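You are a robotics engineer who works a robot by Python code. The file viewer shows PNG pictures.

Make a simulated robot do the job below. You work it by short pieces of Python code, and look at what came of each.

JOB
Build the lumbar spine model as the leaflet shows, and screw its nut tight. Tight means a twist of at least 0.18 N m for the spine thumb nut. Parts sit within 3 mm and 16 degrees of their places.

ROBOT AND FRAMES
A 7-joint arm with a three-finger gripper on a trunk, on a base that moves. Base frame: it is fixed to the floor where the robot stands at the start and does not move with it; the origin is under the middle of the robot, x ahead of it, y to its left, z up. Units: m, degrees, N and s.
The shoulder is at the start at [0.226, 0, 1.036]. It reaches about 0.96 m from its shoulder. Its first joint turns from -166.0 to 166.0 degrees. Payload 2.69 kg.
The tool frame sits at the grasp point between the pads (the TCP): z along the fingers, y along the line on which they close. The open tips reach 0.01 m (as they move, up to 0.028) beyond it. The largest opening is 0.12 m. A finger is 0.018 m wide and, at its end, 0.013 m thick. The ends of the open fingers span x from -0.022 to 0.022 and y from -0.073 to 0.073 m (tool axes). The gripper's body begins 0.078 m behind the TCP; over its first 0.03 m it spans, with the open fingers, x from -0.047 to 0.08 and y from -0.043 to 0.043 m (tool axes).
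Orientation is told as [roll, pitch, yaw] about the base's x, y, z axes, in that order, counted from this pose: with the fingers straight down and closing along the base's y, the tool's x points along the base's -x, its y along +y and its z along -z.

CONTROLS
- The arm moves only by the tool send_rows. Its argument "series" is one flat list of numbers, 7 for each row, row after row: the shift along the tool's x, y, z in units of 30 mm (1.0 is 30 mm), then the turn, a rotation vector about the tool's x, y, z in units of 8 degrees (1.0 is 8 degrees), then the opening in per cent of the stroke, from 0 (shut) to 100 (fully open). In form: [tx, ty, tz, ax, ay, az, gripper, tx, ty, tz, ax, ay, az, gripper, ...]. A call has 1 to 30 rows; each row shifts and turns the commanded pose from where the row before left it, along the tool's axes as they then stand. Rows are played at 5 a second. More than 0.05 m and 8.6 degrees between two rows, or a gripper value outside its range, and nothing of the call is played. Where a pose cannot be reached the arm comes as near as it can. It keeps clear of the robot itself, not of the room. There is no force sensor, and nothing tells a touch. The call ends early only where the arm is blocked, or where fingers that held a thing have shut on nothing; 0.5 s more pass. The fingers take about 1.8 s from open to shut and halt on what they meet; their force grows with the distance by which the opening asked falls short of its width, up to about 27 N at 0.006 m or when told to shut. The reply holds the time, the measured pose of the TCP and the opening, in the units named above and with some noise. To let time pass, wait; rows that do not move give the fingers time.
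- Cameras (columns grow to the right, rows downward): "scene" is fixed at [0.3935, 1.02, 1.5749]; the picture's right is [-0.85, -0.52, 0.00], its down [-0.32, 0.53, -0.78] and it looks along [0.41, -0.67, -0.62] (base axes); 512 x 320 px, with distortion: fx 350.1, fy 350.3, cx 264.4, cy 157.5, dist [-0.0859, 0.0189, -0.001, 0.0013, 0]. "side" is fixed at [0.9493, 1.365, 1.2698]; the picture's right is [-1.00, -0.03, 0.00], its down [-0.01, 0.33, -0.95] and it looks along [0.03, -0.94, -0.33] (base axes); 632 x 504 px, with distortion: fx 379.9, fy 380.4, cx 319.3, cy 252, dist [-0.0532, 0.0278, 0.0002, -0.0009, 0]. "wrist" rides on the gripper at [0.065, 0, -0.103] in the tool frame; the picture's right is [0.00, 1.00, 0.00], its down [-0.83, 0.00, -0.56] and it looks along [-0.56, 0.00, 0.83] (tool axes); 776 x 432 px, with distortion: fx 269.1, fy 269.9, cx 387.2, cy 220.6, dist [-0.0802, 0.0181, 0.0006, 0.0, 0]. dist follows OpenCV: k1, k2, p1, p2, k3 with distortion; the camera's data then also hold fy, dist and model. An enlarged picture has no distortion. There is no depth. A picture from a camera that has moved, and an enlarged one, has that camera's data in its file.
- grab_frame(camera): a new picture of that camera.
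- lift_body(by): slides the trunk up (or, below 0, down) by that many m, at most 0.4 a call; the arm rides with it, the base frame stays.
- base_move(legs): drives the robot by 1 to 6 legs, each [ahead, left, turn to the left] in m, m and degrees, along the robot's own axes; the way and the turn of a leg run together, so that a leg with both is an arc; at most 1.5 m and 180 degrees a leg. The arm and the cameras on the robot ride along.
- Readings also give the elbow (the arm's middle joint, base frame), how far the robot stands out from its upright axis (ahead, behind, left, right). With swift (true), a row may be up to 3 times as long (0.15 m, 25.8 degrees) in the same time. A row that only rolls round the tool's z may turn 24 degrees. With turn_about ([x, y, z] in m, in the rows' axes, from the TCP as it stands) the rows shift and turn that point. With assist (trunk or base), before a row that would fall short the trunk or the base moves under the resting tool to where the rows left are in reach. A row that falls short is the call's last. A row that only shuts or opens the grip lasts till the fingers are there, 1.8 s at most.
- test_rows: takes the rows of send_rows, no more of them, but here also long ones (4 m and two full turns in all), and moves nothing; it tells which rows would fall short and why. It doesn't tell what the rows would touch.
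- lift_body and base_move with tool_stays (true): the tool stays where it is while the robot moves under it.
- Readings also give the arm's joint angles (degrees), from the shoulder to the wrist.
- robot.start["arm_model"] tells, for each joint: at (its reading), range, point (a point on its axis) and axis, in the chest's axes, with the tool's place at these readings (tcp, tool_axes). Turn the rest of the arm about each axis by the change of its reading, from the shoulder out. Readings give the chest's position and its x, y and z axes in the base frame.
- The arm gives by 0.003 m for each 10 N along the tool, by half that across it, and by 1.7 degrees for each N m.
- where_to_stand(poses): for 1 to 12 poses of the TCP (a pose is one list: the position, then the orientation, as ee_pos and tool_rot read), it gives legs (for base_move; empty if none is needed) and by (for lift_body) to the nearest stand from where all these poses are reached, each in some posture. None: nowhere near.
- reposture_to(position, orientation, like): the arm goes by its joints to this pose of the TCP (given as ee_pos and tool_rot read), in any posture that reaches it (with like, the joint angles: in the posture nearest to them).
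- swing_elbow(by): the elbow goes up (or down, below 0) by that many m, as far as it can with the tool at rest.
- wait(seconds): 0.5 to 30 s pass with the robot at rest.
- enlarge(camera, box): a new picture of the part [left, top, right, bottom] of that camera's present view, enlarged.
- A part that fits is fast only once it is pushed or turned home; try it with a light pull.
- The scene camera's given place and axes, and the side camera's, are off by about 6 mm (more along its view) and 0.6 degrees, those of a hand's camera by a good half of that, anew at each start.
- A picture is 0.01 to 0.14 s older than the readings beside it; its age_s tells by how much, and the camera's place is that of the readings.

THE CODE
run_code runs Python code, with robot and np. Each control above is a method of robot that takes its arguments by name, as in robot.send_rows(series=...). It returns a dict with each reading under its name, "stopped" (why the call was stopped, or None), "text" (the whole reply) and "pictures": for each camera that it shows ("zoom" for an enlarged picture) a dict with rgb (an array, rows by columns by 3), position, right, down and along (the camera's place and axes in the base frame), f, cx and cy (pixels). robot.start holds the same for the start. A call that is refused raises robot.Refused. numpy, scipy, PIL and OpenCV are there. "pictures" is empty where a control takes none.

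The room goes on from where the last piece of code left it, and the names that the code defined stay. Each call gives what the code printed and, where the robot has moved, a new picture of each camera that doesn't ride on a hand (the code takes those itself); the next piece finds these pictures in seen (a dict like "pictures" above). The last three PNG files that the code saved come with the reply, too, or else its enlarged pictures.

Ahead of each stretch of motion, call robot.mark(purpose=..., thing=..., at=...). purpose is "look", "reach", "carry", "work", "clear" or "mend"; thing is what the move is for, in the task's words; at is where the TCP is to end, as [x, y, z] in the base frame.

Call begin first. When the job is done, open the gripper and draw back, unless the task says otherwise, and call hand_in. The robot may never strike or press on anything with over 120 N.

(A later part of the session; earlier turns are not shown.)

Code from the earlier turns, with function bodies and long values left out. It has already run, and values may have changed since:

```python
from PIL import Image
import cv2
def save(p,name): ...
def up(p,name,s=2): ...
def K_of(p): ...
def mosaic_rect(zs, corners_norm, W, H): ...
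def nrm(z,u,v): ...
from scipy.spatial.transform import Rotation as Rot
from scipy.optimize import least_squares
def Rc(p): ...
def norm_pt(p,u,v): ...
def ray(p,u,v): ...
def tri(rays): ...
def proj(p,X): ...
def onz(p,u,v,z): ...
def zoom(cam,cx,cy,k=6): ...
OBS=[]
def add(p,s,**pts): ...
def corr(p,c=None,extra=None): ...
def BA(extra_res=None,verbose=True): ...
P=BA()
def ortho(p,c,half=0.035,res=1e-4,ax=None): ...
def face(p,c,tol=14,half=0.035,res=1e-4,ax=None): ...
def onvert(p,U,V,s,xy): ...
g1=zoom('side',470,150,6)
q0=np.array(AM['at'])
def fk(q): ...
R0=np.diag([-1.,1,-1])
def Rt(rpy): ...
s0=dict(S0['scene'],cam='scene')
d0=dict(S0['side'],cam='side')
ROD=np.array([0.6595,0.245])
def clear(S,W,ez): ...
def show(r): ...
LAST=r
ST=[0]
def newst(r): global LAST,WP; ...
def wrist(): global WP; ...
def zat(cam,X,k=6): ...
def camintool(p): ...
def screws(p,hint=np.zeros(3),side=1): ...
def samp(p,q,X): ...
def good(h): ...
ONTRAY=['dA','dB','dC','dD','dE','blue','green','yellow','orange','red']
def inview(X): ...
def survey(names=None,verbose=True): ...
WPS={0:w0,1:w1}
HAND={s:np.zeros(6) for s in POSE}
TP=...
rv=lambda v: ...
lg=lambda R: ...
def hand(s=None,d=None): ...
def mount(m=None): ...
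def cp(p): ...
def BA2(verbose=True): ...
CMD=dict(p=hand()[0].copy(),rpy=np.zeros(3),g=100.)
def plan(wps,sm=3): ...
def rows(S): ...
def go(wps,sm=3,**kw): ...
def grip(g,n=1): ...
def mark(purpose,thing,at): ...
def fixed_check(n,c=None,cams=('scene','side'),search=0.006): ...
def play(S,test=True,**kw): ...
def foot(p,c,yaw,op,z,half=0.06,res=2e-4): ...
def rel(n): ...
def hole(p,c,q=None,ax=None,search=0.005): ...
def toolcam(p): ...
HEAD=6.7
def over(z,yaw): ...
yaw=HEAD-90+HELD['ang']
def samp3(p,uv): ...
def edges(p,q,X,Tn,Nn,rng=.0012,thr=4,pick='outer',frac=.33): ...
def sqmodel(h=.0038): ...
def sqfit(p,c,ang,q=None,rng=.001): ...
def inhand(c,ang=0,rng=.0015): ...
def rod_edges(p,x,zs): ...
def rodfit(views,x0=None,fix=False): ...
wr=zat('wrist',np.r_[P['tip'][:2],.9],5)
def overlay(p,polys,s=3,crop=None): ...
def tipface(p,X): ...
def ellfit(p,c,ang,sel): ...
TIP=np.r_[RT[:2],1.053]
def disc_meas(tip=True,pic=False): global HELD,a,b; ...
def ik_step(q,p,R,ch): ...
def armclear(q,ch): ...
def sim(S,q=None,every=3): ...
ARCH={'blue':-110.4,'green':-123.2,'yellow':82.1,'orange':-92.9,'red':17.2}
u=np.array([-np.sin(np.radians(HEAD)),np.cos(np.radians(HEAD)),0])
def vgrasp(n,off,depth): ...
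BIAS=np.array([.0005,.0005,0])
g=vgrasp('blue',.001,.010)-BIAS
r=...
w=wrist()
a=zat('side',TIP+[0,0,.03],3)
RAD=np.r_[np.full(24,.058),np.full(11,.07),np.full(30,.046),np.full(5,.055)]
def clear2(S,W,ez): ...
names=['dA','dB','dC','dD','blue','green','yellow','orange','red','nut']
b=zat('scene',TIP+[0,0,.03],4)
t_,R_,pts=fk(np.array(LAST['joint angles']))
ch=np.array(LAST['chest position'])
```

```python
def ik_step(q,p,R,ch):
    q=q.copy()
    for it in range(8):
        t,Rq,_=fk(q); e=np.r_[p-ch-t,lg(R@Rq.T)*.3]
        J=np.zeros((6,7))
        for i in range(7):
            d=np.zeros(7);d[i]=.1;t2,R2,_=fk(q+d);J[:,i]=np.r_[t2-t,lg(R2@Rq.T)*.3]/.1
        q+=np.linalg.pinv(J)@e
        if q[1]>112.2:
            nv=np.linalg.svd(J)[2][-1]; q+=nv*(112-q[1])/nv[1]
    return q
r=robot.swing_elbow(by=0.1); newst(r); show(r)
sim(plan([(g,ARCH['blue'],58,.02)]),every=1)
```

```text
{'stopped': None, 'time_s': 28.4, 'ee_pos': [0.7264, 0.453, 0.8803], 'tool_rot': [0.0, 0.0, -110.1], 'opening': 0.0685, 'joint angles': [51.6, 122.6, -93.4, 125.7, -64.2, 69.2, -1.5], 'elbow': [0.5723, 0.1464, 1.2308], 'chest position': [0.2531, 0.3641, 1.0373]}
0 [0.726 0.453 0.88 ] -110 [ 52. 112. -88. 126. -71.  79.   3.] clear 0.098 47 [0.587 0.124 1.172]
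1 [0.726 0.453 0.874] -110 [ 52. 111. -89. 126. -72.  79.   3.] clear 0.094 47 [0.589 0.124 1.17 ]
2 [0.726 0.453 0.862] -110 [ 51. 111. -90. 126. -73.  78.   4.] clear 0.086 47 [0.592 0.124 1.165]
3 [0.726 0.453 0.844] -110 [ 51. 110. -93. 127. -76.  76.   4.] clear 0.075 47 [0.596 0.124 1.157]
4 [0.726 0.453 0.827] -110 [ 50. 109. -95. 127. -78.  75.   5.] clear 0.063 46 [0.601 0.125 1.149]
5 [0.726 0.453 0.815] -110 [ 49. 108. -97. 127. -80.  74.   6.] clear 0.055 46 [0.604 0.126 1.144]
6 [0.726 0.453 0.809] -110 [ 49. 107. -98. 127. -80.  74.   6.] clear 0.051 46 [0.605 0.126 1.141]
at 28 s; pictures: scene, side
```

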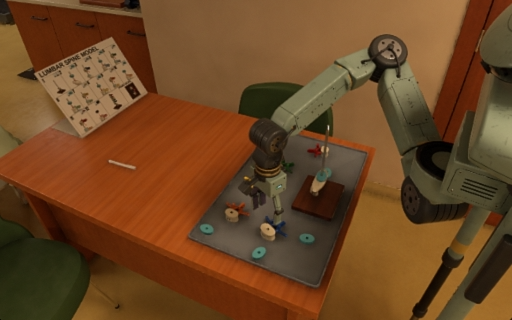

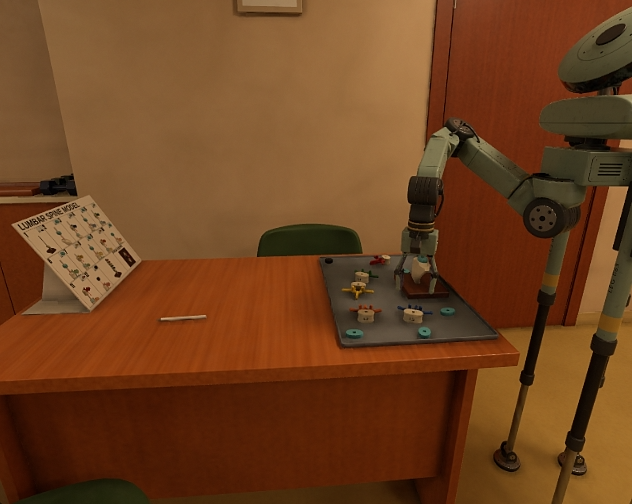

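```python
def aclear(): 
    c=armclear(np.array(LAST['joint angles']),np.array(LAST['chest position'])); print('arm clearance',round(c[0],3),c[1]); return c[0]
BA2(False)
g=vgrasp('blue',.001,.010)-np.array([.0006,0,0])
r=go([(g+[0,0,.02],ARCH['blue']-.2,56,.02)])
h,x=rel('blue'); print(good(h),h['ang'],x*1000)
if aclear()>.075 and good(h) and abs(x[:2]).max()<.003:
    r=go([(g,ARCH['blue']-.2,56,.008)],sm=2); aclear()
    w=wrist();WPS[ST[0]]=w; survey(); BA2(False); h,x=rel('blue'); print(good(h),h['ang'],x*1000)
    up(zat('wrist',P['blue'],3),'a.png',1.3); up(zat('side',P['blue']),'b.png',1.5)
```

```text
{'stopped': None, 'time_s': 29.8, 'ee_pos': [0.7253, 0.4532, 0.8301], 'tool_rot': [0.0, 0.1, -110.5], 'opening': 0.0685, 'joint angles': [49.9, 109.5, -95.0, 127.0, -77.0, 74.5, 5.0], 'elbow': [0.598, 0.1227, 1.149], 'chest position': [0.2533, 0.3641, 1.0358]}
read-cmd [-0.2 -0.5  1.2]
True 69.59237448309447 [-0.8722 -0.5649 39.0032]
arm clearance 0.066 46
at 30 s; pictures: scene, side, 192_zoom.png
```

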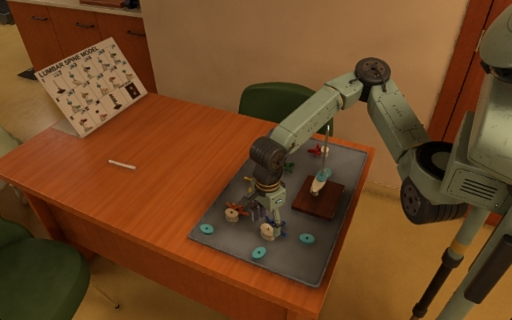

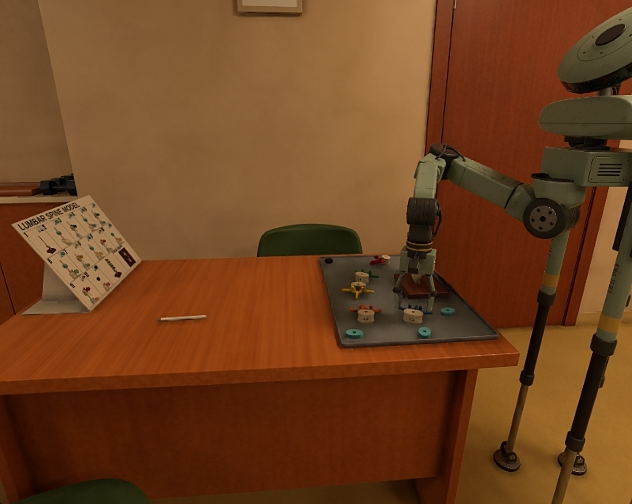

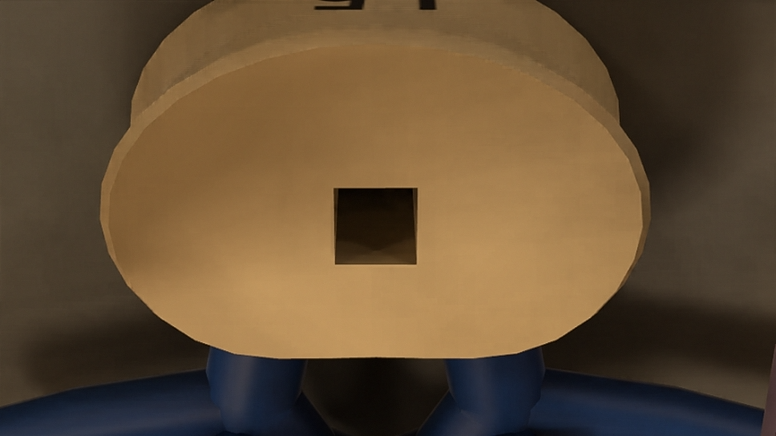

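```python
def foreframe(q,ch):
    t,R,pts=fk(q); ax=pts[5]-pts[4];ax/=np.linalg.norm(ax); upv=-R[:,2]-(-R[:,2]@ax)*ax;upv/=np.linalg.norm(upv); return pts[5]+ch,np.array([ax,np.cross(upv,ax),upv]).T,t+ch
o,F,t_=foreframe(q0,np.array(robot.start['chest position'])); o=o+hand(0)[0]-t_
box=lambda hw,hh:[o+np.array([[x,y,z] for x in np.arange(-.25,-.05,.005)])@F.T for y,z in((hw,-hh),(hw,hh),(-hw,-hh),(0,-.042))]
Image.fromarray(overlay(g1,box(.03,.034),2)[:600,400:1100]).save('a.png')
q=np.array(LAST['joint angles']);ch=np.array(LAST['chest position'])
for z in (.83,.809):
    q=ik_step(q,np.r_[g[:2],z],Rt(CMD['rpy']),ch); o2,F2,_=foreframe(q,ch); print(z,'tip in forearm frame',(TIP-o2)@F2)
o,F,t_=foreframe(np.array(LAST['joint angles']),ch); o=o+hand()[0]-t_
b=zat('scene',TIP+[0,0,.03],4);Image.fromarray(overlay(b,box(.03,.034),2)).save('b.png')
```

```text
0.83 tip in forearm frame [-0.208   0.0074 -0.0704]
0.809 tip in forearm frame [-0.212   0.0108 -0.0559]
at 30 s; pictures: a.png, b.png
```

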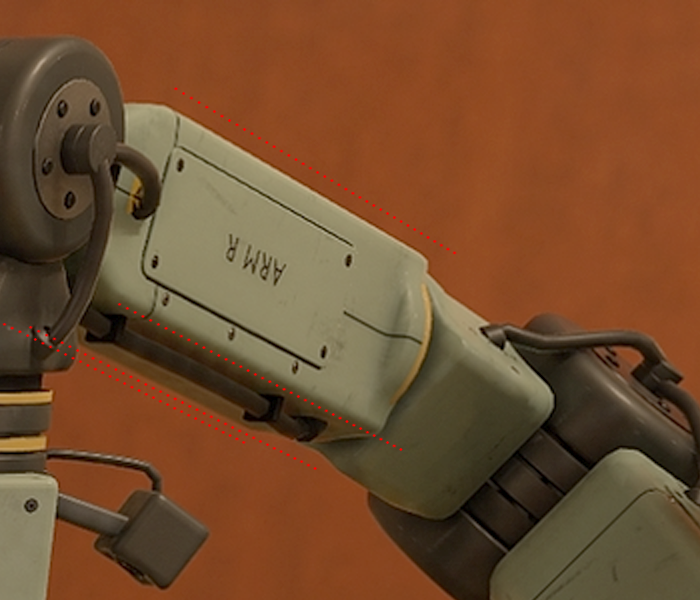

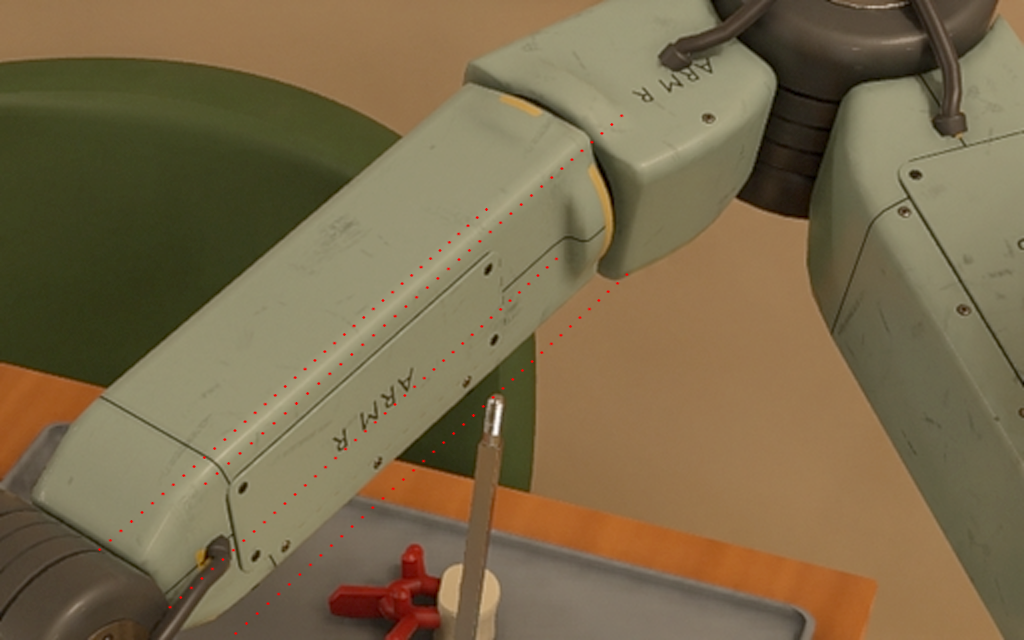

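```python
t,R=hand(); g=g+R@[0,-.0002,0]
r=go([(g,ARCH['blue']-.2,56,.007)],sm=2); aclear()
w=wrist();WPS[ST[0]]=w; survey(); BA2(False); h,x=rel('blue'); print(good(h),h['ang'],x*1000)
if good(h) and abs(x[:2]).max()<.003:
    grip(37); ONTRAY.remove('blue')
    HELD=inhand(x)
up(zat('wrist',P['blue'],3),'a.png',1.3); up(zat('side',P['blue']),'b.png',1.5)
```

```text
{'stopped': None, 'time_s': 30.9, 'ee_pos': [0.7264, 0.4529, 0.8093], 'tool_rot': [0.0, 0.1, -110.6], 'opening': 0.0685, 'joint angles': [49.0, 108.2, -97.9, 127.2, -79.8, 72.9, 6.0], 'elbow': [0.6043, 0.126, 1.1435], 'chest position': [0.2533, 0.3641, 1.0359]}
read-cmd [ 1.  -0.9  0.4]
arm clearance 0.053 46
dB [ 0.04 -0.52  0.  ] 74.9 [7.73 7.72] 0.003
blue [ 0.03 -0.59  0.  ] 69.5 [7.75 7.74] 0.004
yellow [-0.01 -0.98  0.  ] 82.0 [7.73 7.74] 0.008
orange [ 0.09 -0.66  0.  ] 87.2 [7.73 7.76] 0.002
True 69.59561249328661 [-0.7838 -0.3744 18.0671]
{'stopped': None, 'time_s': 32.2, 'ee_pos': [0.7265, 0.453, 0.8095], 'tool_rot': [0.0, 0.1, -110.6], 'opening': 0.0511, 'joint angles': [49.0, 108.2, -97.9, 127.2, -79.8, 72.9, 6.0], 'elbow': [0.6043, 0.126, 1.1435], 'chest position': [0.2533, 0.3641, 1.0359]}
read-cmd [ 1.1 -0.8  0.6]
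in hand [-1.33  0.62 18.07] ang 0.65 side 7.73 28 0.09
at 32 s; pictures: scene, side, a.png, b.png
```

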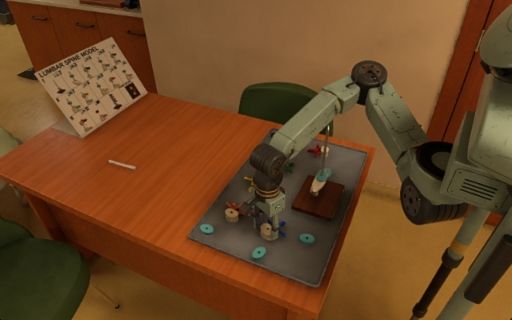

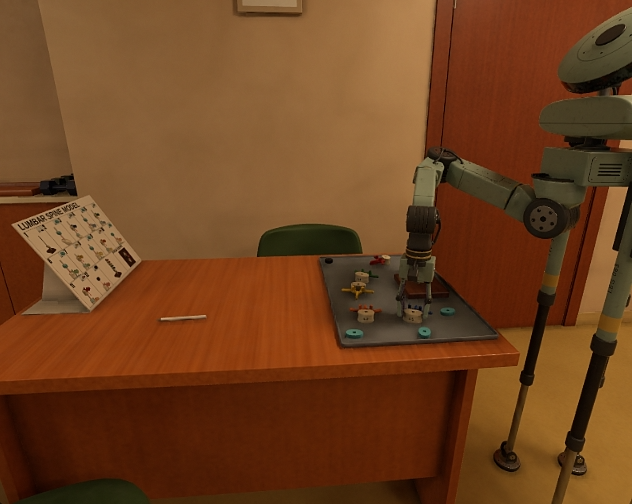

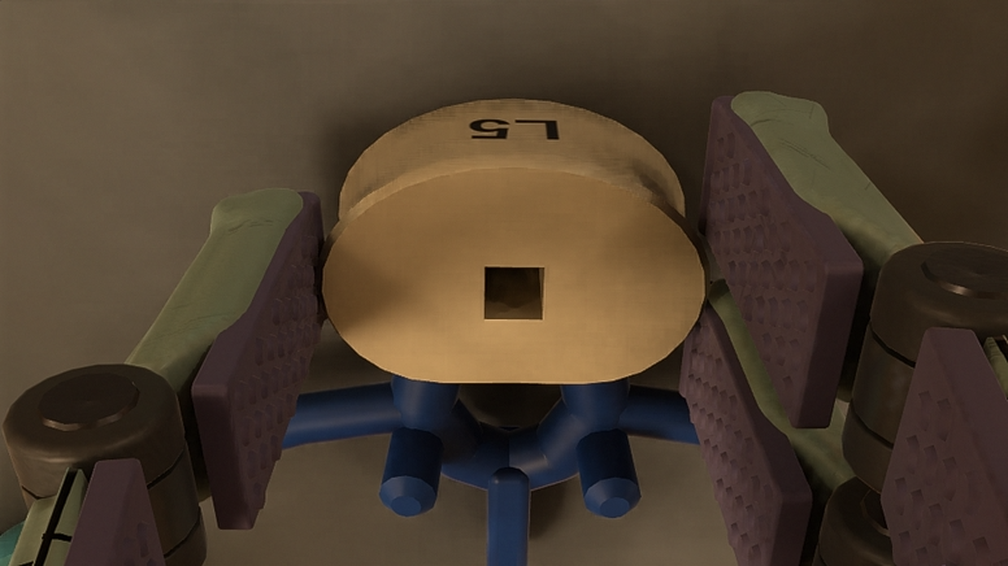

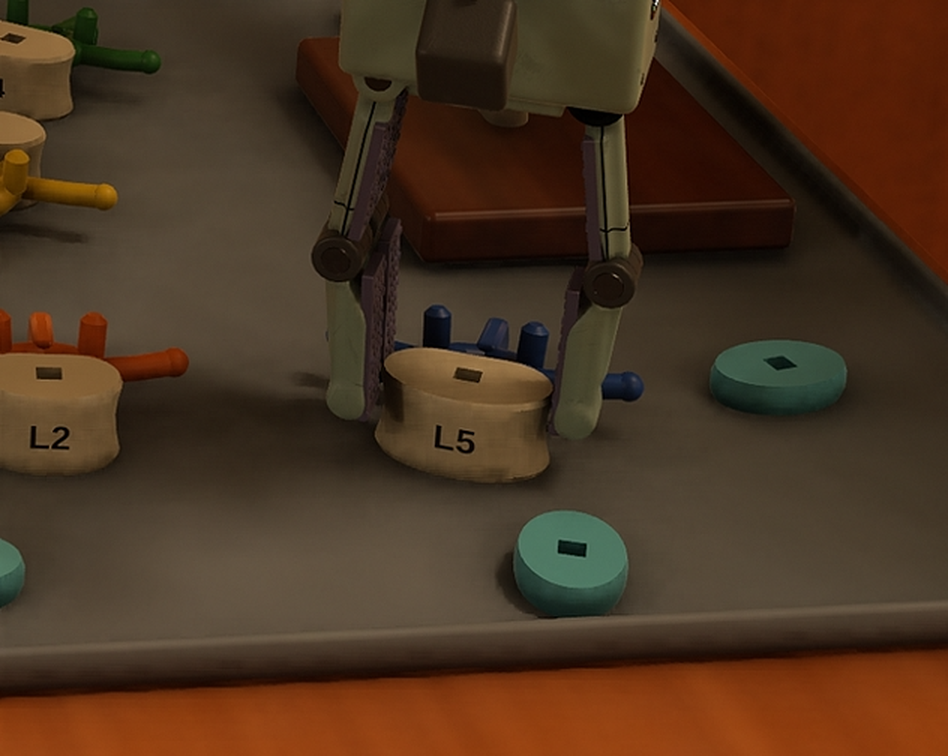

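```python
A_,B_=onz(cp(wr),290/1.5,608/1.5,.785),onz(cp(wr),795/1.5,609/1.5,.785); print('stand edge',np.degrees(np.arctan2(*(B_-A_)[1::-1])))
A_,B_=onz(cp(wr),221/1.5,10/1.5,.785),onz(cp(wr),279/1.5,595/1.5,.785); print('stand edge',np.degrees(np.arctan2(*(B_-A_)[1::-1]))+90)
A_,B_=onz(cp(wr),932/1.5,10/1.5,.785),onz(cp(wr),894/1.5,520/1.5,.785); print('stand edge',np.degrees(np.arctan2(*(B_-A_)[1::-1]))+90)
P['tip']=P['top']
yaw=HEAD+HELD['ang']; tg=over(1.102,yaw)-[.0002,.0005,0]; G=37
mark('carry','blue vertebra L5',np.r_[tg[:2],0.984])
p0=CMD['p'].copy()
r=go([(p0+[0,0,.04],CMD['rpy'][2]+4,G,.025),([.71,.41,1.05],-35,G,.045),([.68,.31,1.112],-3,G,.04),(tg+[0,0,.005],yaw,G,.025),(tg,yaw,G,.008)])
w=wrist();WPS[ST[0]]=w; up(w,'a.png',1.5); survey(); BA2(False)
t,R=hand()
ps=[zat(c,t+R@[0,.043,-.11]) for c in('side','scene')]
for p in ps:
    for n,uv in screws(p).items(): OBS.append((p,'T'+n,*uv))
BA2()
HELD=inhand(HELD['X'],HELD['ang']); t,R=hand(); print('hole - tip',(t+R@HELD['X']-P['top'])*1000,Rot.from_matrix(R@R0).as_euler('xyz',degrees=True))
a=zat('side',P['top']+[.015,0,.015]);b=zat('scene',P['top']+[.015,0,.015]);up(a,'b.png',1.5);up(b,'c.png',2)
```

```text
stand edge 6.326984242417607
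stand edge 7.020202546206988
stand edge 7.2513327867279855
{'stopped': None, 'time_s': 36.6, 'ee_pos': [0.6587, 0.2429, 1.1032], 'tool_rot': [0.2, 0.0, 7.2], 'opening': 0.0511, 'joint angles': [86.6, 111.3, -52.3, 114.9, -52.2, 111.3, -144.1], 'elbow': [0.3993, 0.0379, 1.185], 'chest position': [0.2532, 0.3642, 1.0356]}
read-cmd [-0.   0.2  1.2]
dB [0.23 2.93 0.  ] 75.3 [7.68 7.66] 0.013
dC [-0.19  2.17  0.  ] 19.6 [7.72 7.7 ] 0.014
dD [0.04 1.22 0.  ] 26.6 [7.7  7.71] 0.007
red [0.02 1.13 0.  ] 17.2 [7.7  7.71] 0.01
cost 62.6 267
scene [ 3.28 -4.96 -0.85] [-0.3  -0.09  0.  ] side [-0.72 -1.71 -0.05] [0.02 0.2  0.14]
mount [-3.47 -1.3   3.19] [ 0.18  0.39 -0.04] rep [-0.37 -0.83 -0.16] [ 0.    0.13 -0.2 ]
hand 8 [-0.79 -1.11  0.46] [0.04 0.03 0.04]
hand 9 [ 0.01  0.52 -0.7 ] [-0.03 -0.03  0.01]
hand 10 [ 0.28  1.32 -0.3 ] [ 0.07 -0.01  0.03]
hand 13 [-0.21  0.11 -0.31] [-0.06  0.07  0.02]
hand 16 [-0.15  0.49  0.02] [ 0.   -0.02  0.04]
hand 18 [ 0.52 -0.53 -1.05] [-0.12  0.09 -0.01]
tip [0.6602 0.2439 1.053 ] Ts1 [-0.017   0.0421 -0.1283]
in hand [-1.43  0.35 18.07] ang 0.61 side 7.76 28 0.12
hole - tip [ 0.6243 -0.946  31.0255] [0.0888 0.108  7.186 ]
at 37 s; pictures: scene, side, a.png, b.png, c.png
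```

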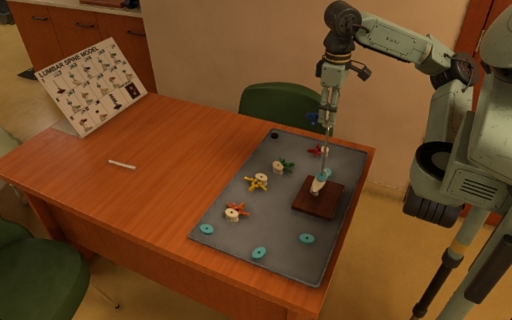

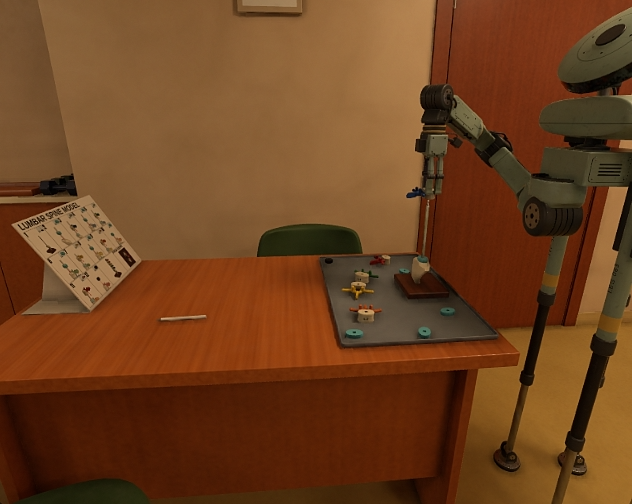

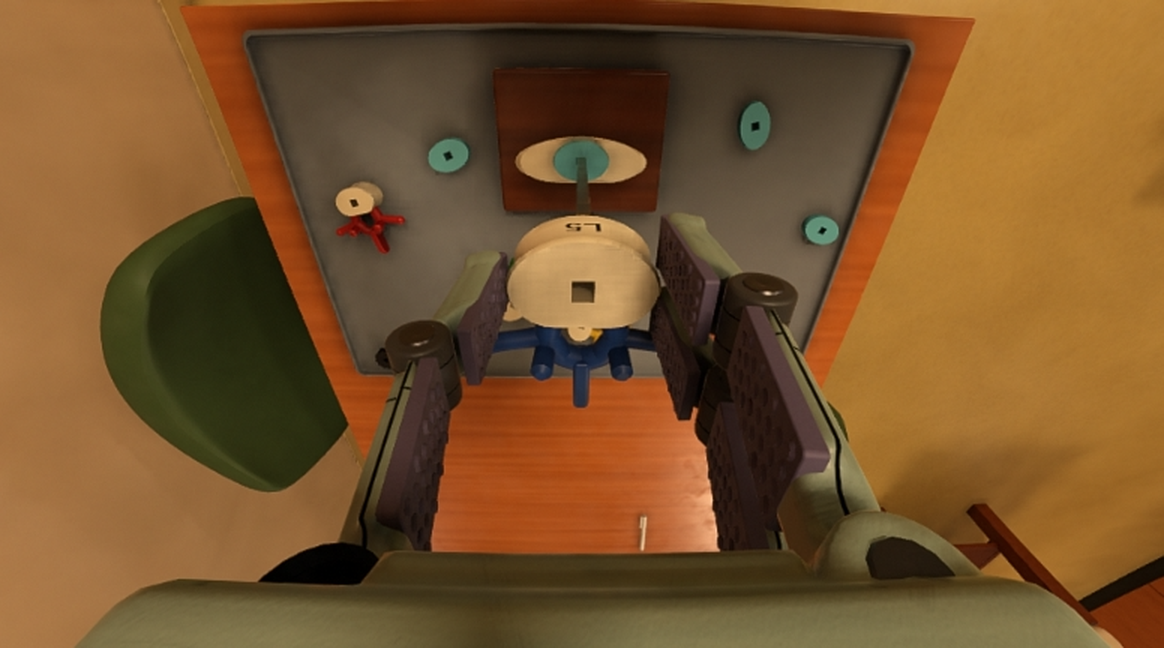

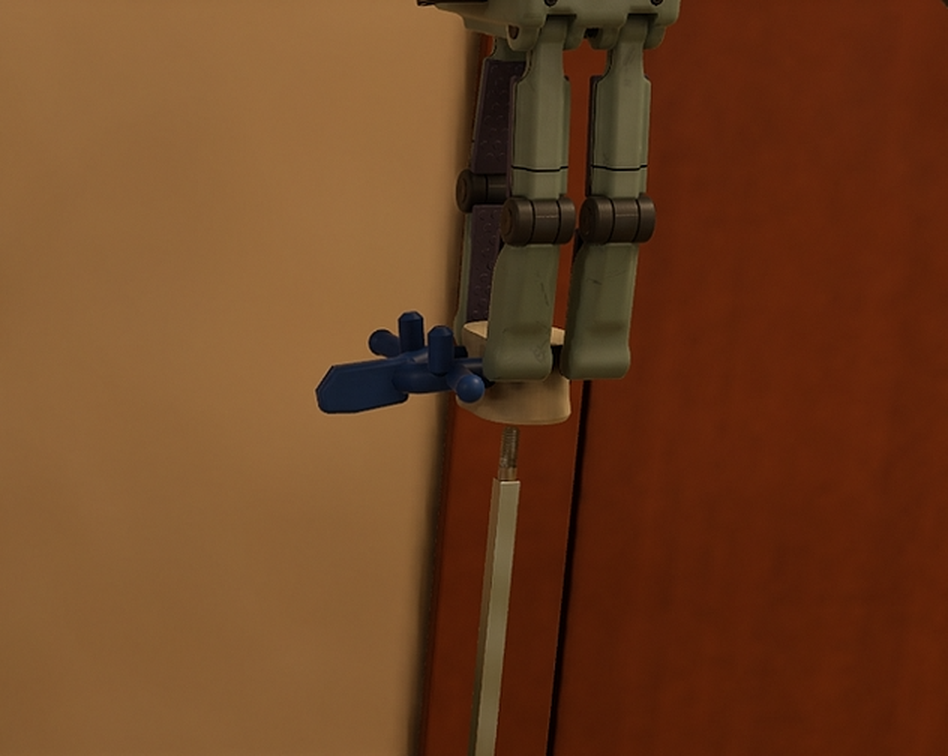

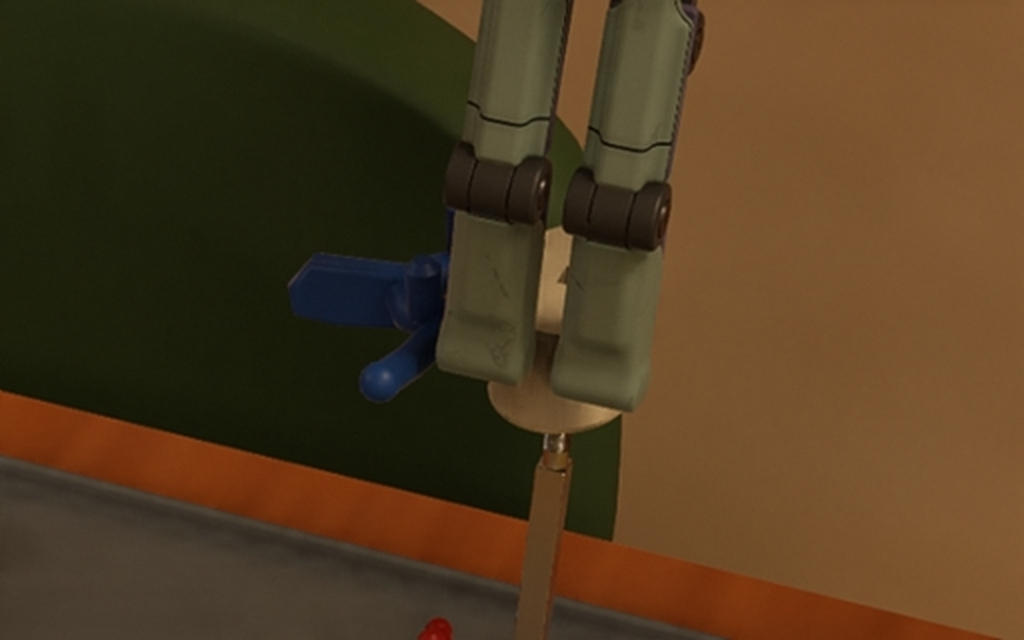

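```python
def solve_hand(s=None):
    s=ST[0] if s is None else s
    obs=[o for o in OBS if o[0].get('st')==s and ((o[0]['cam']=='wrist' and o[1] in P and o[1][0]!='h') or o[1][0]=='T')]
    nm=[norm_pt(o[0],o[2],o[3]) for o in obs]; fx=[None if o[0]['cam']=='wrist' else corr(o[0]) for o in obs]; mp,mR=mount()
    def res(d):
        t,R=hand(s,d); r=[d[:3]/.0007,d[3:]/np.radians(.1)]
        for o,n,f in zip(obs,nm,fx):
            c=(P[o[1]]-t-R@mp)@(R@mR) if f is None else (t+R@TP[o[1]]-f[0])@f[1]
            r.append((c[:2]/c[2]-n)*o[0]['f']/.15)
        return np.concatenate(r)
    so=least_squares(res,np.zeros(6),x_scale=1e-3,loss='soft_l1',f_scale=2); HAND[s]=so.x; t,R=hand(s)
    print('hand fit',len(obs),'pts, max res px',round(abs(so.fun[6:]).max()*.15,2) if obs else None,'hand-cmd',((t-CMD['p'])*1000).round(2),'rpy',Rot.from_matrix(R@R0).as_euler('xyz',degrees=True).round(2))
def ballfit(p,c,root,rad=.0039):
    q=cp(p); v=c-q['position'];v/=np.linalg.norm(v); e1=c-root;e1-=(e1@v)*v;e1/=np.linalg.norm(e1);e2=np.cross(v,e1)
    an=np.radians(np.arange(-120,121,10)); N=np.outer(np.cos(an),e1)+np.outer(np.sin(an),e2);T=np.cross(v,N); x=np.zeros(3)
    f=lambda x:c+x[0]*e1+x[1]*e2+N*(rad+x[2])
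    for it in range(3):
        uv,un,ok=edges(p,q,f(x),T,N,.0015 if it==0 else .0007,thr=2.5,pick='outer',frac=.4)
        s=least_squares(lambda x:np.r_[((proj(q,f(x))-uv)*un).sum(1)[ok],x[2]/.0001],x,loss='cauchy',f_scale=.3,x_scale=1e-3);x=s.x
    return proj(q,c+x[0]*e1+x[1]*e2)[0],(int(ok.sum()),round(float(np.median(abs(s.fun))),2),round((rad+x[2])*1000,2))
def balls_local(n):
    k=n[0]; A=rv([0,0,np.radians(ARCH[n])]); L=np.array([(P[k+'B%d'%i]-P[n])@A for i in(1,2)])
    return np.array([L[:,0].mean(),abs(L[:,1]).mean(),L[:,2].mean()])
def vert_meas(n,flip=0,fresh=True,scr=True,rodz=None):
    global HELD,a,b,RODNOW
    if fresh:
        w=wrist();WPS[ST[0]]=w; survey(verbose=False); solve_hand(); t,R=hand()
        if scr:
            for c in('side','scene'):
                p=zat(c,t+R@[0,-.043 if flip else .043,-.11])
                for k,uv in (screws2(p) if flip else screws(p)).items(): OBS.append((p,'T'+k,*uv))
    solve_hand(); t,R=hand(); HELD=inhand(HELD['X'],HELD['ang']); Xh=t+R@HELD['X']
    hd=Rot.from_matrix(R@R0).as_euler('xyz',degrees=True)[2]-HELD['ang']+flip; A=rv([0,0,np.radians(hd)]); L=balls_local(n)
    a=zat('side',P['top']+[.015,0,.0]);b=zat('scene',P['top']+[.015,0,.0])
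    B=Xh+A@L; root=Xh+A@(L*[.7,.3,1]); ua,ia=ballfit(a,B,root);ub,ib=ballfit(b,B,root); X,e=tri([ray(cp(a),*ua),ray(cp(b),*ub)])
    print('ball - predicted',((X-B)*1000).round(2),round(e[0]*1000,2),ia,ib,'heading',round(hd%360,2))
    zt=min(1.03,Xh[2]-.05); rodz=np.linspace(zt-.035,zt,25) if rodz is None else rodz
    RODNOW=rodfit([(a,rodz),(b,rodz)],np.r_[P['top'][:2],.00343,np.radians(HEAD)]) if len(rodz) else None
    print('hole - tip',((Xh-P['top'])*1000).round(2)); return Xh-P['top']
P['tip']=P['top']
e=vert_meas('blue',fresh=False)
```

```text
hand fit 12 pts, max res px 0.12 hand-cmd [ 0.5  -0.28  0.16] rpy [0.09 0.11 7.19]
in hand [-1.44  0.36 18.07] ang 0.58 side 7.75 28 0.08
ball - predicted [-0.1  -0.16  0.11] 0.15 (25, 0.28, np.float64(4.7)) (25, 0.09, np.float64(4.66)) heading 6.6
rod [0.6599 0.244 ] -tip [-0.06  0.14] side 6.89 [(50, 0.05), (50, 0.12)]
hole - tip [ 0.64 -0.94 31.03]
at 37 s; pictures: 227_zoom.png, 228_zoom.png, 229_zoom.png
```

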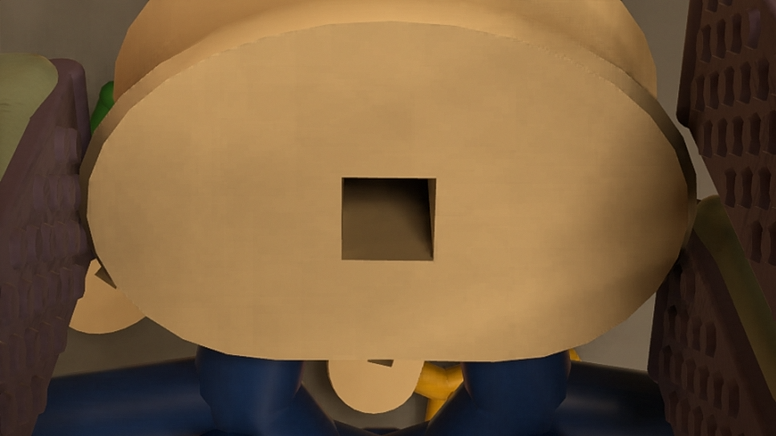

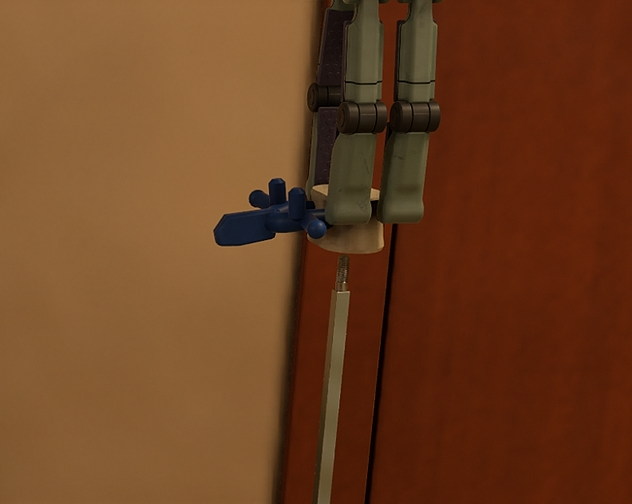

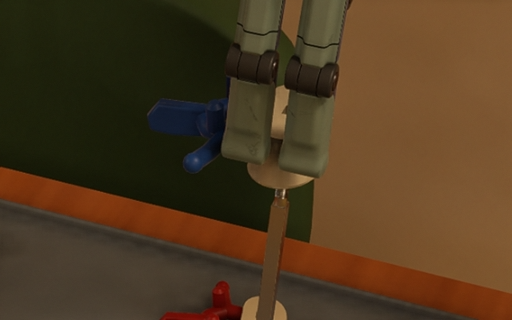

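```python
def small(*ps,name='m.png',h=320):
    Image.fromarray(np.hstack([cv2.resize(p['rgb'],(int(p['rgb'].shape[1]*h/p['rgb'].shape[0]),h),interpolation=cv2.INTER_AREA) for p in ps])).save(name)
import functools
ballfit=functools.partial(ballfit,rad=.0047)
p0=CMD['p']+[-.00062,.00075,0]
r=go([(p0-[0,0,.003],yaw,G,.003),(p0-[0,0,.0208],yaw,G,.005)],sm=2)
e=vert_meas('blue'); small(a,HELD['p'])
```

```text
{'stopped': None, 'time_s': 38.0, 'ee_pos': [0.6589, 0.2431, 1.0821], 'tool_rot': [0.2, 0.0, 7.1], 'opening': 0.0511, 'joint angles': [86.7, 109.4, -53.8, 117.7, -53.8, 109.8, -143.2], 'elbow': [0.4007, 0.0347, 1.1732], 'chest position': [0.2533, 0.3641, 1.0356]}
read-cmd [ 0.8 -0.3  0.9]
hand fit 6 pts, max res px 0.21 hand-cmd [ 0.69 -0.12  0.07] rpy [0.13 0.03 7.16]
hand fit 14 pts, max res px 0.94 hand-cmd [ 0.94 -0.11  0.53] rpy [0.13 0.09 7.16]
in hand [-1.45  0.36 18.07] ang 0.61 side 7.74 28 0.11
ball - predicted [-0.03 -0.27  0.04] 0.15 (25, 0.23, np.float64(4.71)) (25, 0.18, np.float64(4.7)) heading 6.55
rod [0.6599 0.244 ] -tip [-0.06  0.14] side 6.84 [(50, 0.06), (50, 0.46)]
hole - tip [ 0.46 -0.   10.6 ]
at 38 s; pictures: scene, side, m.png
```

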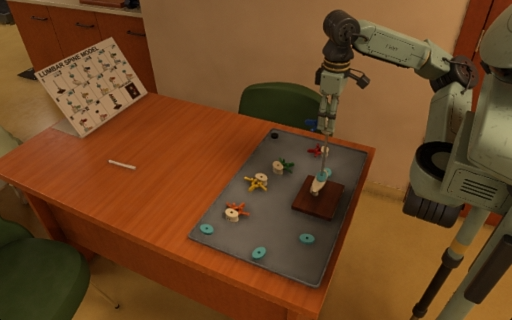

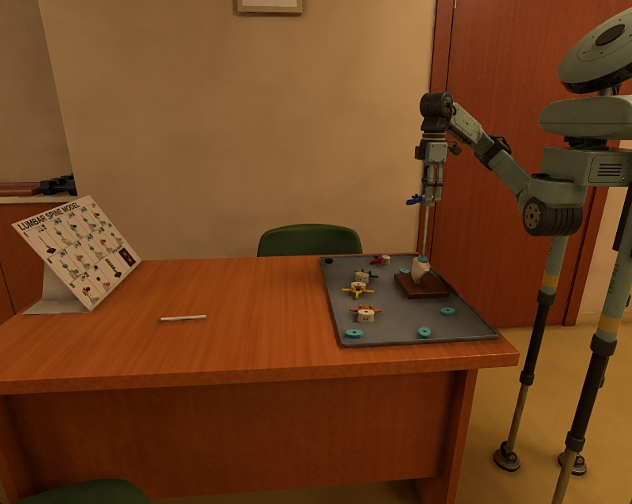

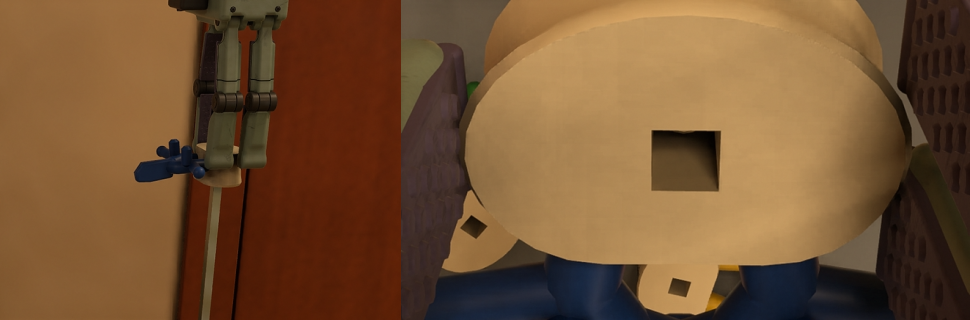

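```python
p0=CMD['p']+[-.00045,.0002,0]
r=go([(p0-[0,0,.001],yaw+.1,G,.0012),(p0-[0,0,.006],yaw+.1,G,.002)],sm=1)
e=vert_meas('blue'); small(a,HELD['p'])
```

```text
{'stopped': None, 'time_s': 39.0, 'ee_pos': [0.6582, 0.2433, 1.0754], 'tool_rot': [0.1, 0.1, 7.5], 'opening': 0.0511, 'joint angles': [86.8, 108.8, -54.0, 118.5, -54.3, 109.6, -143.4], 'elbow': [0.4005, 0.0334, 1.1708], 'chest position': [0.2533, 0.3641, 1.0356]}
read-cmd [ 0.6 -0.3  0.2]
hand fit 5 pts, max res px 0.25 hand-cmd [ 0.66 -0.6   1.18] rpy [0.13 0.08 7.64]
hand fit 13 pts, max res px 0.96 hand-cmd [ 0.63 -0.8   1.54] rpy [0.16 0.08 7.65]
in hand [-1.44  0.36 18.07] ang 0.6 side 7.75 28 0.07
ball - predicted [ 0.02 -0.39  0.21] 0.06 (25, 0.35, np.float64(4.73)) (25, 0.14, np.float64(4.52)) heading 7.05
rod [0.6599 0.244 ] -tip [-0.06  0.14] side 6.83 [(50, 0.08), (50, 0.4)]
hole - tip [-0.31 -0.48  5.61]
at 39 s; pictures: scene, side, m.png
```

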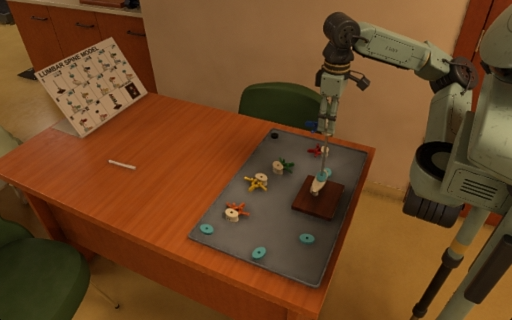

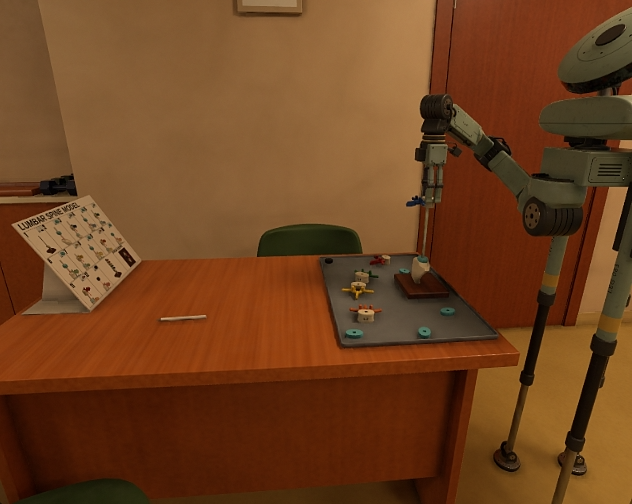

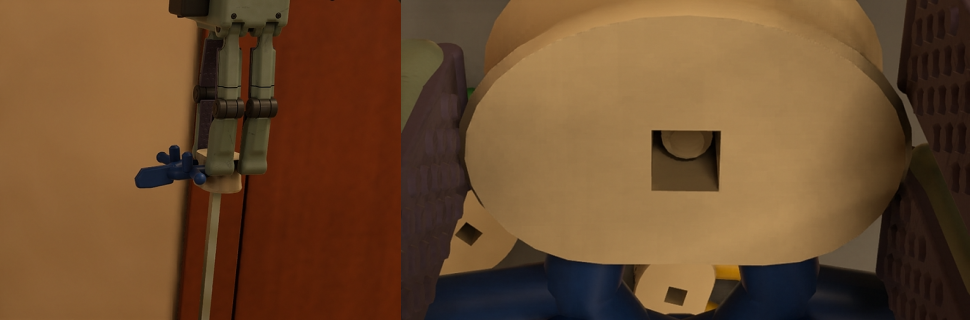

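```python
r=go([(CMD['p']+[.0001,.0003,-.005],yaw,G,.003)],sm=1)
e=vert_meas('blue')
if e[2]<.0015:
    r=go([(np.r_[CMD['p'][:2],0.983],yaw,G,.014)])
    mark('clear','blue vertebra L5',np.r_[CMD['p'][:2],1.09])
    grip(56)
a=zat('side',np.r_[TIP[:2],.93],5);b=zat('scene',np.r_[TIP[:2],.88]);small(a,b,h=500)
```

```text
{'stopped': None, 'time_s': 39.7, 'ee_pos': [0.6589, 0.2437, 1.0707], 'tool_rot': [0.1, 0.1, 7.5], 'opening': 0.0511, 'joint angles': [86.9, 108.3, -54.5, 119.2, -54.7, 109.2, -143.2], 'elbow': [0.4009, 0.0323, 1.171], 'chest position': [0.2533, 0.3641, 1.0356]}
read-cmd [ 1.2 -0.2  0.5]
hand fit 4 pts, max res px 0.2 hand-cmd [ 0.57 -0.67  0.57] rpy [0.12 0.08 7.67]
hand fit 12 pts, max res px 0.93 hand-cmd [ 0.73 -0.84  0.98] rpy [0.15 0.12 7.67]
in hand [-1.43  0.36 18.07] ang 0.57 side 7.74 28 0.08
ball - predicted [ 0.06 -0.46  0.12] 0.13 (25, 0.25, np.float64(4.8)) (25, 0.11, np.float64(4.48)) heading 7.1
rod [0.6599 0.244 ] -tip [-0.05  0.14] side 6.82 [(50, 0.08), (48, 0.43)]
hole - tip [-0.12 -0.22  0.05]
{'stopped': None, 'time_s': 42.0, 'ee_pos': [0.6582, 0.2441, 0.983], 'tool_rot': [0.1, 0.1, 7.5], 'opening': 0.0511, 'joint angles': [90.4, 105.5, -64.9, 128.7, -61.9, 98.8, -143.6], 'elbow': [0.3831, 0.0242, 1.1467], 'chest position': [0.2526, 0.3637, 1.0368]}
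read-cmd [0.5 0.2 0. ]
{'stopped': None, 'time_s': 42.7, 'ee_pos': [0.6582, 0.2442, 0.9829], 'tool_rot': [0.1, 0.1, 7.5], 'opening': 0.0669, 'joint angles': [90.4, 105.4, -64.9, 128.7, -61.9, 98.8, -143.6], 'elbow': [0.3831, 0.0242, 1.1467], 'chest position': [0.2526, 0.3637, 1.0368]}
read-cmd [ 0.5  0.3 -0.1]
at 43 s; pictures: scene, side, m.png
```

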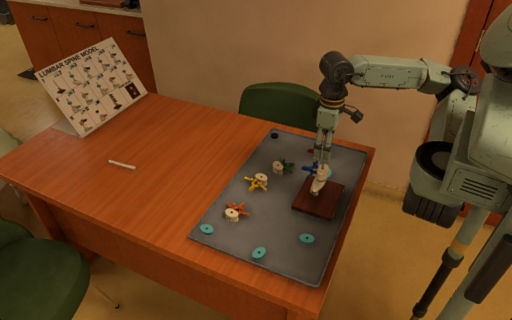

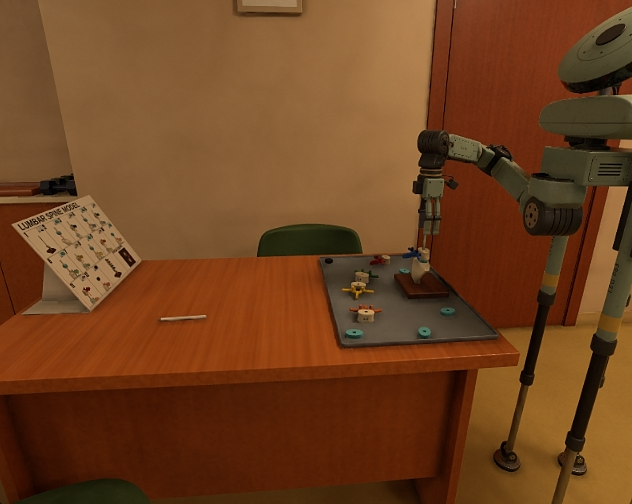

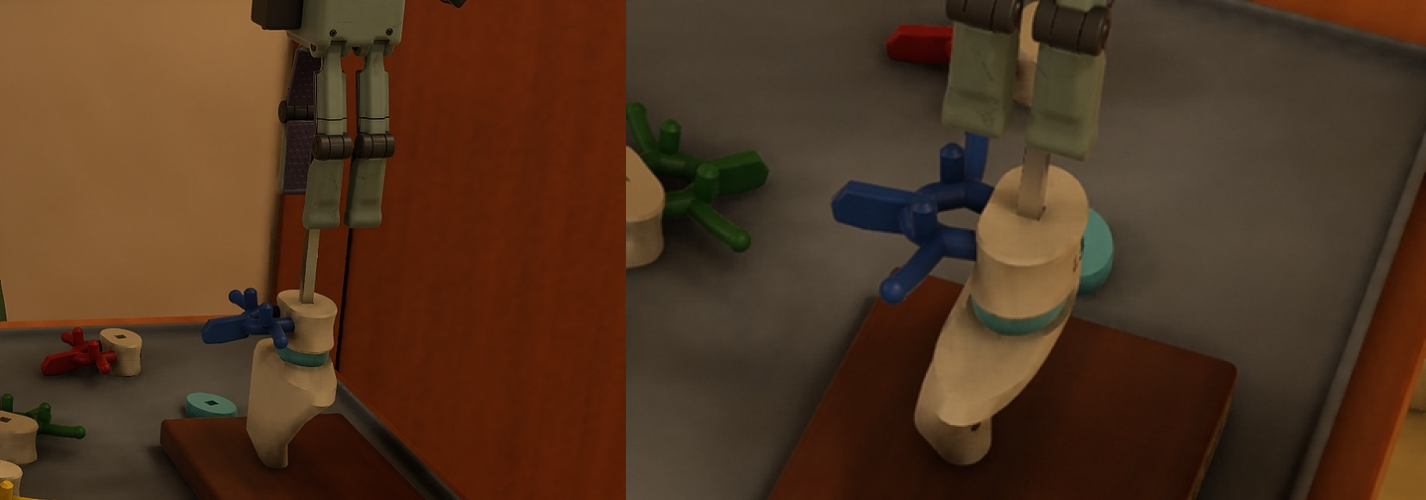

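```python
DANG={'dA':1.8,'dB':74.9,'dC':19.8,'dD':116.7}
def dgrasp(n): return P[n]+[0,0,.0195]
g=dgrasp('dC')-[.0006,0,0]
wps=[(CMD['p']+[0,0,.10],yaw,50,.04),(CMD['p']+[-.005,.04,.115],yaw+3,45,.04),([.625,.39,1.05],17,40,.045),(np.r_[g[:2],.9],19.8,40,.045),(g,19.8,40,.03)]
sim(plan(wps),every=2)
print(fixed_check('dC')[0][1]['X']-P['dC'])
small(a,b,h=100)
```

```text
0 [0.658 0.244 0.983] 7 [  90.  106.  -65.  129.  -62.   99. -143.] clear 0.163 66 [0.382 0.021 1.148]
2 [0.658 0.244 1.02 ] 7 [  90.  108.  -61.  125.  -58.  102. -144.] clear 0.197 64 [0.383 0.027 1.165]
4 [0.655 0.263 1.08 ] 9 [  87.  112.  -54.  120.  -52.  107. -143.] clear 0.244 58 [0.399 0.04  1.191]
6 [0.641 0.328 1.078] 13 [  79.  112.  -51.  124.  -49.  106. -134.] clear 0.235 54 [0.443 0.05  1.193]
8 [0.626 0.385 1.03 ] 17 [  72.  112.  -55.  132.  -50.   98. -127.] clear 0.205 52 [0.481 0.063 1.191]
10 [0.621 0.404 0.952] 19 [  69.  110.  -65.  140.  -59.   90. -123.] clear 0.157 54 [0.501 0.063 1.172]
12 [0.619 0.411 0.88 ] 20 [  66.  107.  -78.  145.  -70.   83. -120.] clear 0.114 54 [0.521 0.064 1.15 ]
14 [0.619 0.411 0.823] 20 [  64.  105.  -90.  147.  -82.   78. -118.] clear 0.086 53 [0.536 0.066 1.129]
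16 [0.619 0.411 0.795] 20 [  63.  103.  -95.  147.  -87.   76. -116.] clear 0.077 52 [0.545 0.067 1.115]
[0. 0. 0.]
at 43 s; pictures: m.png
```

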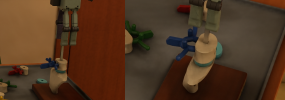

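```python
print(robot.test_rows(series=[float(x) for x in rows(plan(wps)).ravel()])['text'])
def gap(q,ch):
    o,F,_=foreframe(q,ch); L=(TIP-np.outer(np.arange(0,.1,.005),[0,0,1])-o)@F
    d=np.maximum(np.maximum(np.array([-.25,-.03,-.04])-L,L-np.array([0,.03,.034])),0); g1=np.linalg.norm(d,axis=1).min()
    pts=fk(q)[2]+ch; Ls=np.vstack([np.linspace(pts[1],pts[3],30),np.linspace(pts[3],pts[4],10)]); rr=np.r_[np.full(26,.056),np.full(7,.07),np.full(7,.052)]
    g2=(np.sqrt(((Ls[:,:2]-TIP[:2])**2).sum(1)+np.maximum(Ls[:,2]-TIP[2],0)**2)-rr).min()
    return min(g1,g2)-.003
def simq(S,q=None,ch=None):
    q=np.array(LAST['joint angles']) if q is None else q; ch=np.array(LAST['chest position']) if ch is None else ch; Q=[];gs=[]
    for s in S: q=ik_step(q,s[:3],Rt(s[3:6]),ch);Q.append(q);gs.append(gap(q,ch))
    Q=np.array(Q); print('rows',len(S)-1,'min gap',round(min(gs),3),'end gap',round(gs[-1],3),'q end',Q[-1].round(0),'max j4,j6',Q[:,[3,5]].max(0).round(0),'j7',Q[:,6].min().round(),Q[:,6].max().round()); return min(gs)
for n,yw,via in (('dB',-105,[.64,.46]),('dB',-105,[.62,.50]),('dA',-60,[.66,.48]),('dA',-60,[.8,.5]),('orange',-93,[.66,.47]),('orange',-93,[.8,.33]),('yellow',-98,[.8,.25]),('green',-123,[.8,.2])):
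    gg=P[n]+[0,0,.0195]; print(n,via,end=' ')
    simq(plan([(CMD['p']+[0,0,.11],yaw,50,.04),(np.r_[via,1.0],yw/2,45,.045),(np.r_[via,.89],yw,40,.045),(gg+[0,0,.03],yw,40,.045),(gg,yw,40,.03)]))
small(a,b,h=100)
```

```text
every row is in reach
dB [0.64, 0.46] rows 22 min gap 0.01 end gap 0.01 q end [  37.  107. -100.  125.  -82.   72.   11.] max j4,j6 [138. 106.] j7 -144.0 11.0
dB [0.62, 0.5] rows 22 min gap 0.005 end gap 0.005 q end [ 37. 105. -99. 125. -82.  74.  11.] max j4,j6 [139. 106.] j7 -144.0 14.0
dA [0.66, 0.48] rows 21 min gap -0.038 end gap -0.038 q end [  26.  100. -101.   89.  -80.   79.  -59.] max j4,j6 [133. 106.] j7 -144.0 -40.0
dA [0.8, 0.5] rows 19 min gap -0.039 end gap -0.039 q end [  26.  100. -101.   89.  -80.   79.  -58.] max j4,j6 [129. 107.] j7 -144.0 -54.0
orange [0.66, 0.47] rows 23 min gap 0.009 end gap 0.009 q end [ 40. 103. -99. 102. -79.  79. -27.] max j4,j6 [134. 106.] j7 -144.0 -9.0
orange [0.8, 0.33] rows 21 min gap 0.016 end gap 0.016 q end [  39.  105. -102.  102.  -77.   76.  -27.] max j4,j6 [129. 106.] j7 -144.0 -27.0
yellow [0.8, 0.25] rows 21 min gap 0.066 end gap 0.07 q end [  59.  104. -101.  100.  -77.   77.  -44.] max j4,j6 [129. 107.] j7 -145.0 -44.0
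green [0.8, 0.2] rows 23 min gap 0.093 end gap 0.102 q end [  68.  105. -102.   99.  -77.   76.  -29.] max j4,j6 [129. 107.] j7 -145.0 -29.0
at 43 s; pictures: scene, side, m.png
```

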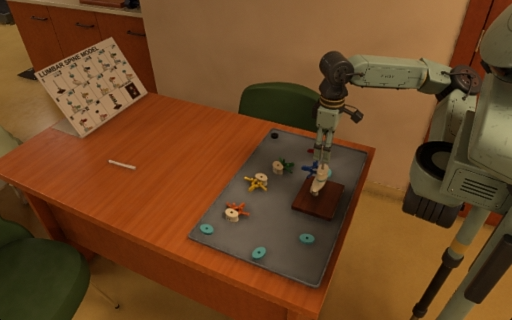

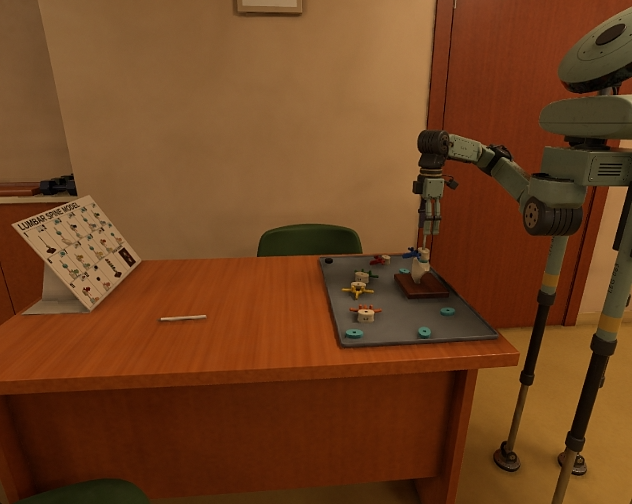

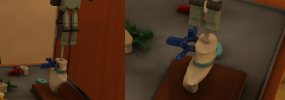

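```python
wps[-1]=(g+[0,0,.03],19.8,40,.03)
S=plan(wps); assert simq(S)>.025
mark('reach','second disc',g)
r=play(S); print('gap',gap(np.array(r['joint angles']),np.array(r['chest position'])))
def look(n):
    w=wrist();WPS[ST[0]]=w; survey([k for k in ONTRAY if k!=n],False)
    p=zat('wrist',P[n]); h=hole(p,P[n],search=.008)
    fx=fixed_check(n); moved=[np.linalg.norm(k['X']-P[n]) for _,k in fx]
    if good(h) and np.linalg.norm(h['X']-P[n])<.003 and all(m<.001 for m in moved): OBS.append((p,n,*h['uv']))
    else: print('CHECK',n,h,moved)
    solve_hand(); h=hole(p,P[n],search=.008); x=(h['X']-hand()[0])@hand()[1]; print(n,'in tool',(x*1000).round(2),'ang',round(h['ang'],1),good(h)); small(w,h=432); return h,x
h,x=look('dC'); simq(plan([(g,19.8,40,.01)]))
```

```text
rows 15 min gap 0.03 end gap 0.03 q end [  64.  105.  -89.  147.  -81.   78. -118.] max j4,j6 [147. 108.] j7 -145.0 -118.0
{'stopped': None, 'time_s': 46.3, 'ee_pos': [0.6214, 0.412, 0.8248], 'tool_rot': [-0.1, 0.2, 19.8], 'opening': 0.0483, 'joint angles': [63.8, 104.3, -88.9, 146.7, -81.0, 78.8, -117.8], 'elbow': [0.538, 0.0685, 1.1212], 'chest position': [0.253, 0.3635, 1.0366]}
read-cmd [2.5 1.  0.1]
gap 0.02807943292476397
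hand fit 3 pts, max res px 0.03 hand-cmd [ 2.63  0.53 -0.42] rpy [-0.09  0.23 19.87]
dC in tool [ 1.89  0.27 49.09] ang 19.6 True
rows 5 min gap 0.026 end gap 0.026 q end [  63.  103.  -95.  147.  -88.   77. -116.] max j4,j6 [147.  79.] j7 -118.0 -116.0
at 46 s; pictures: scene, side, m.png
```

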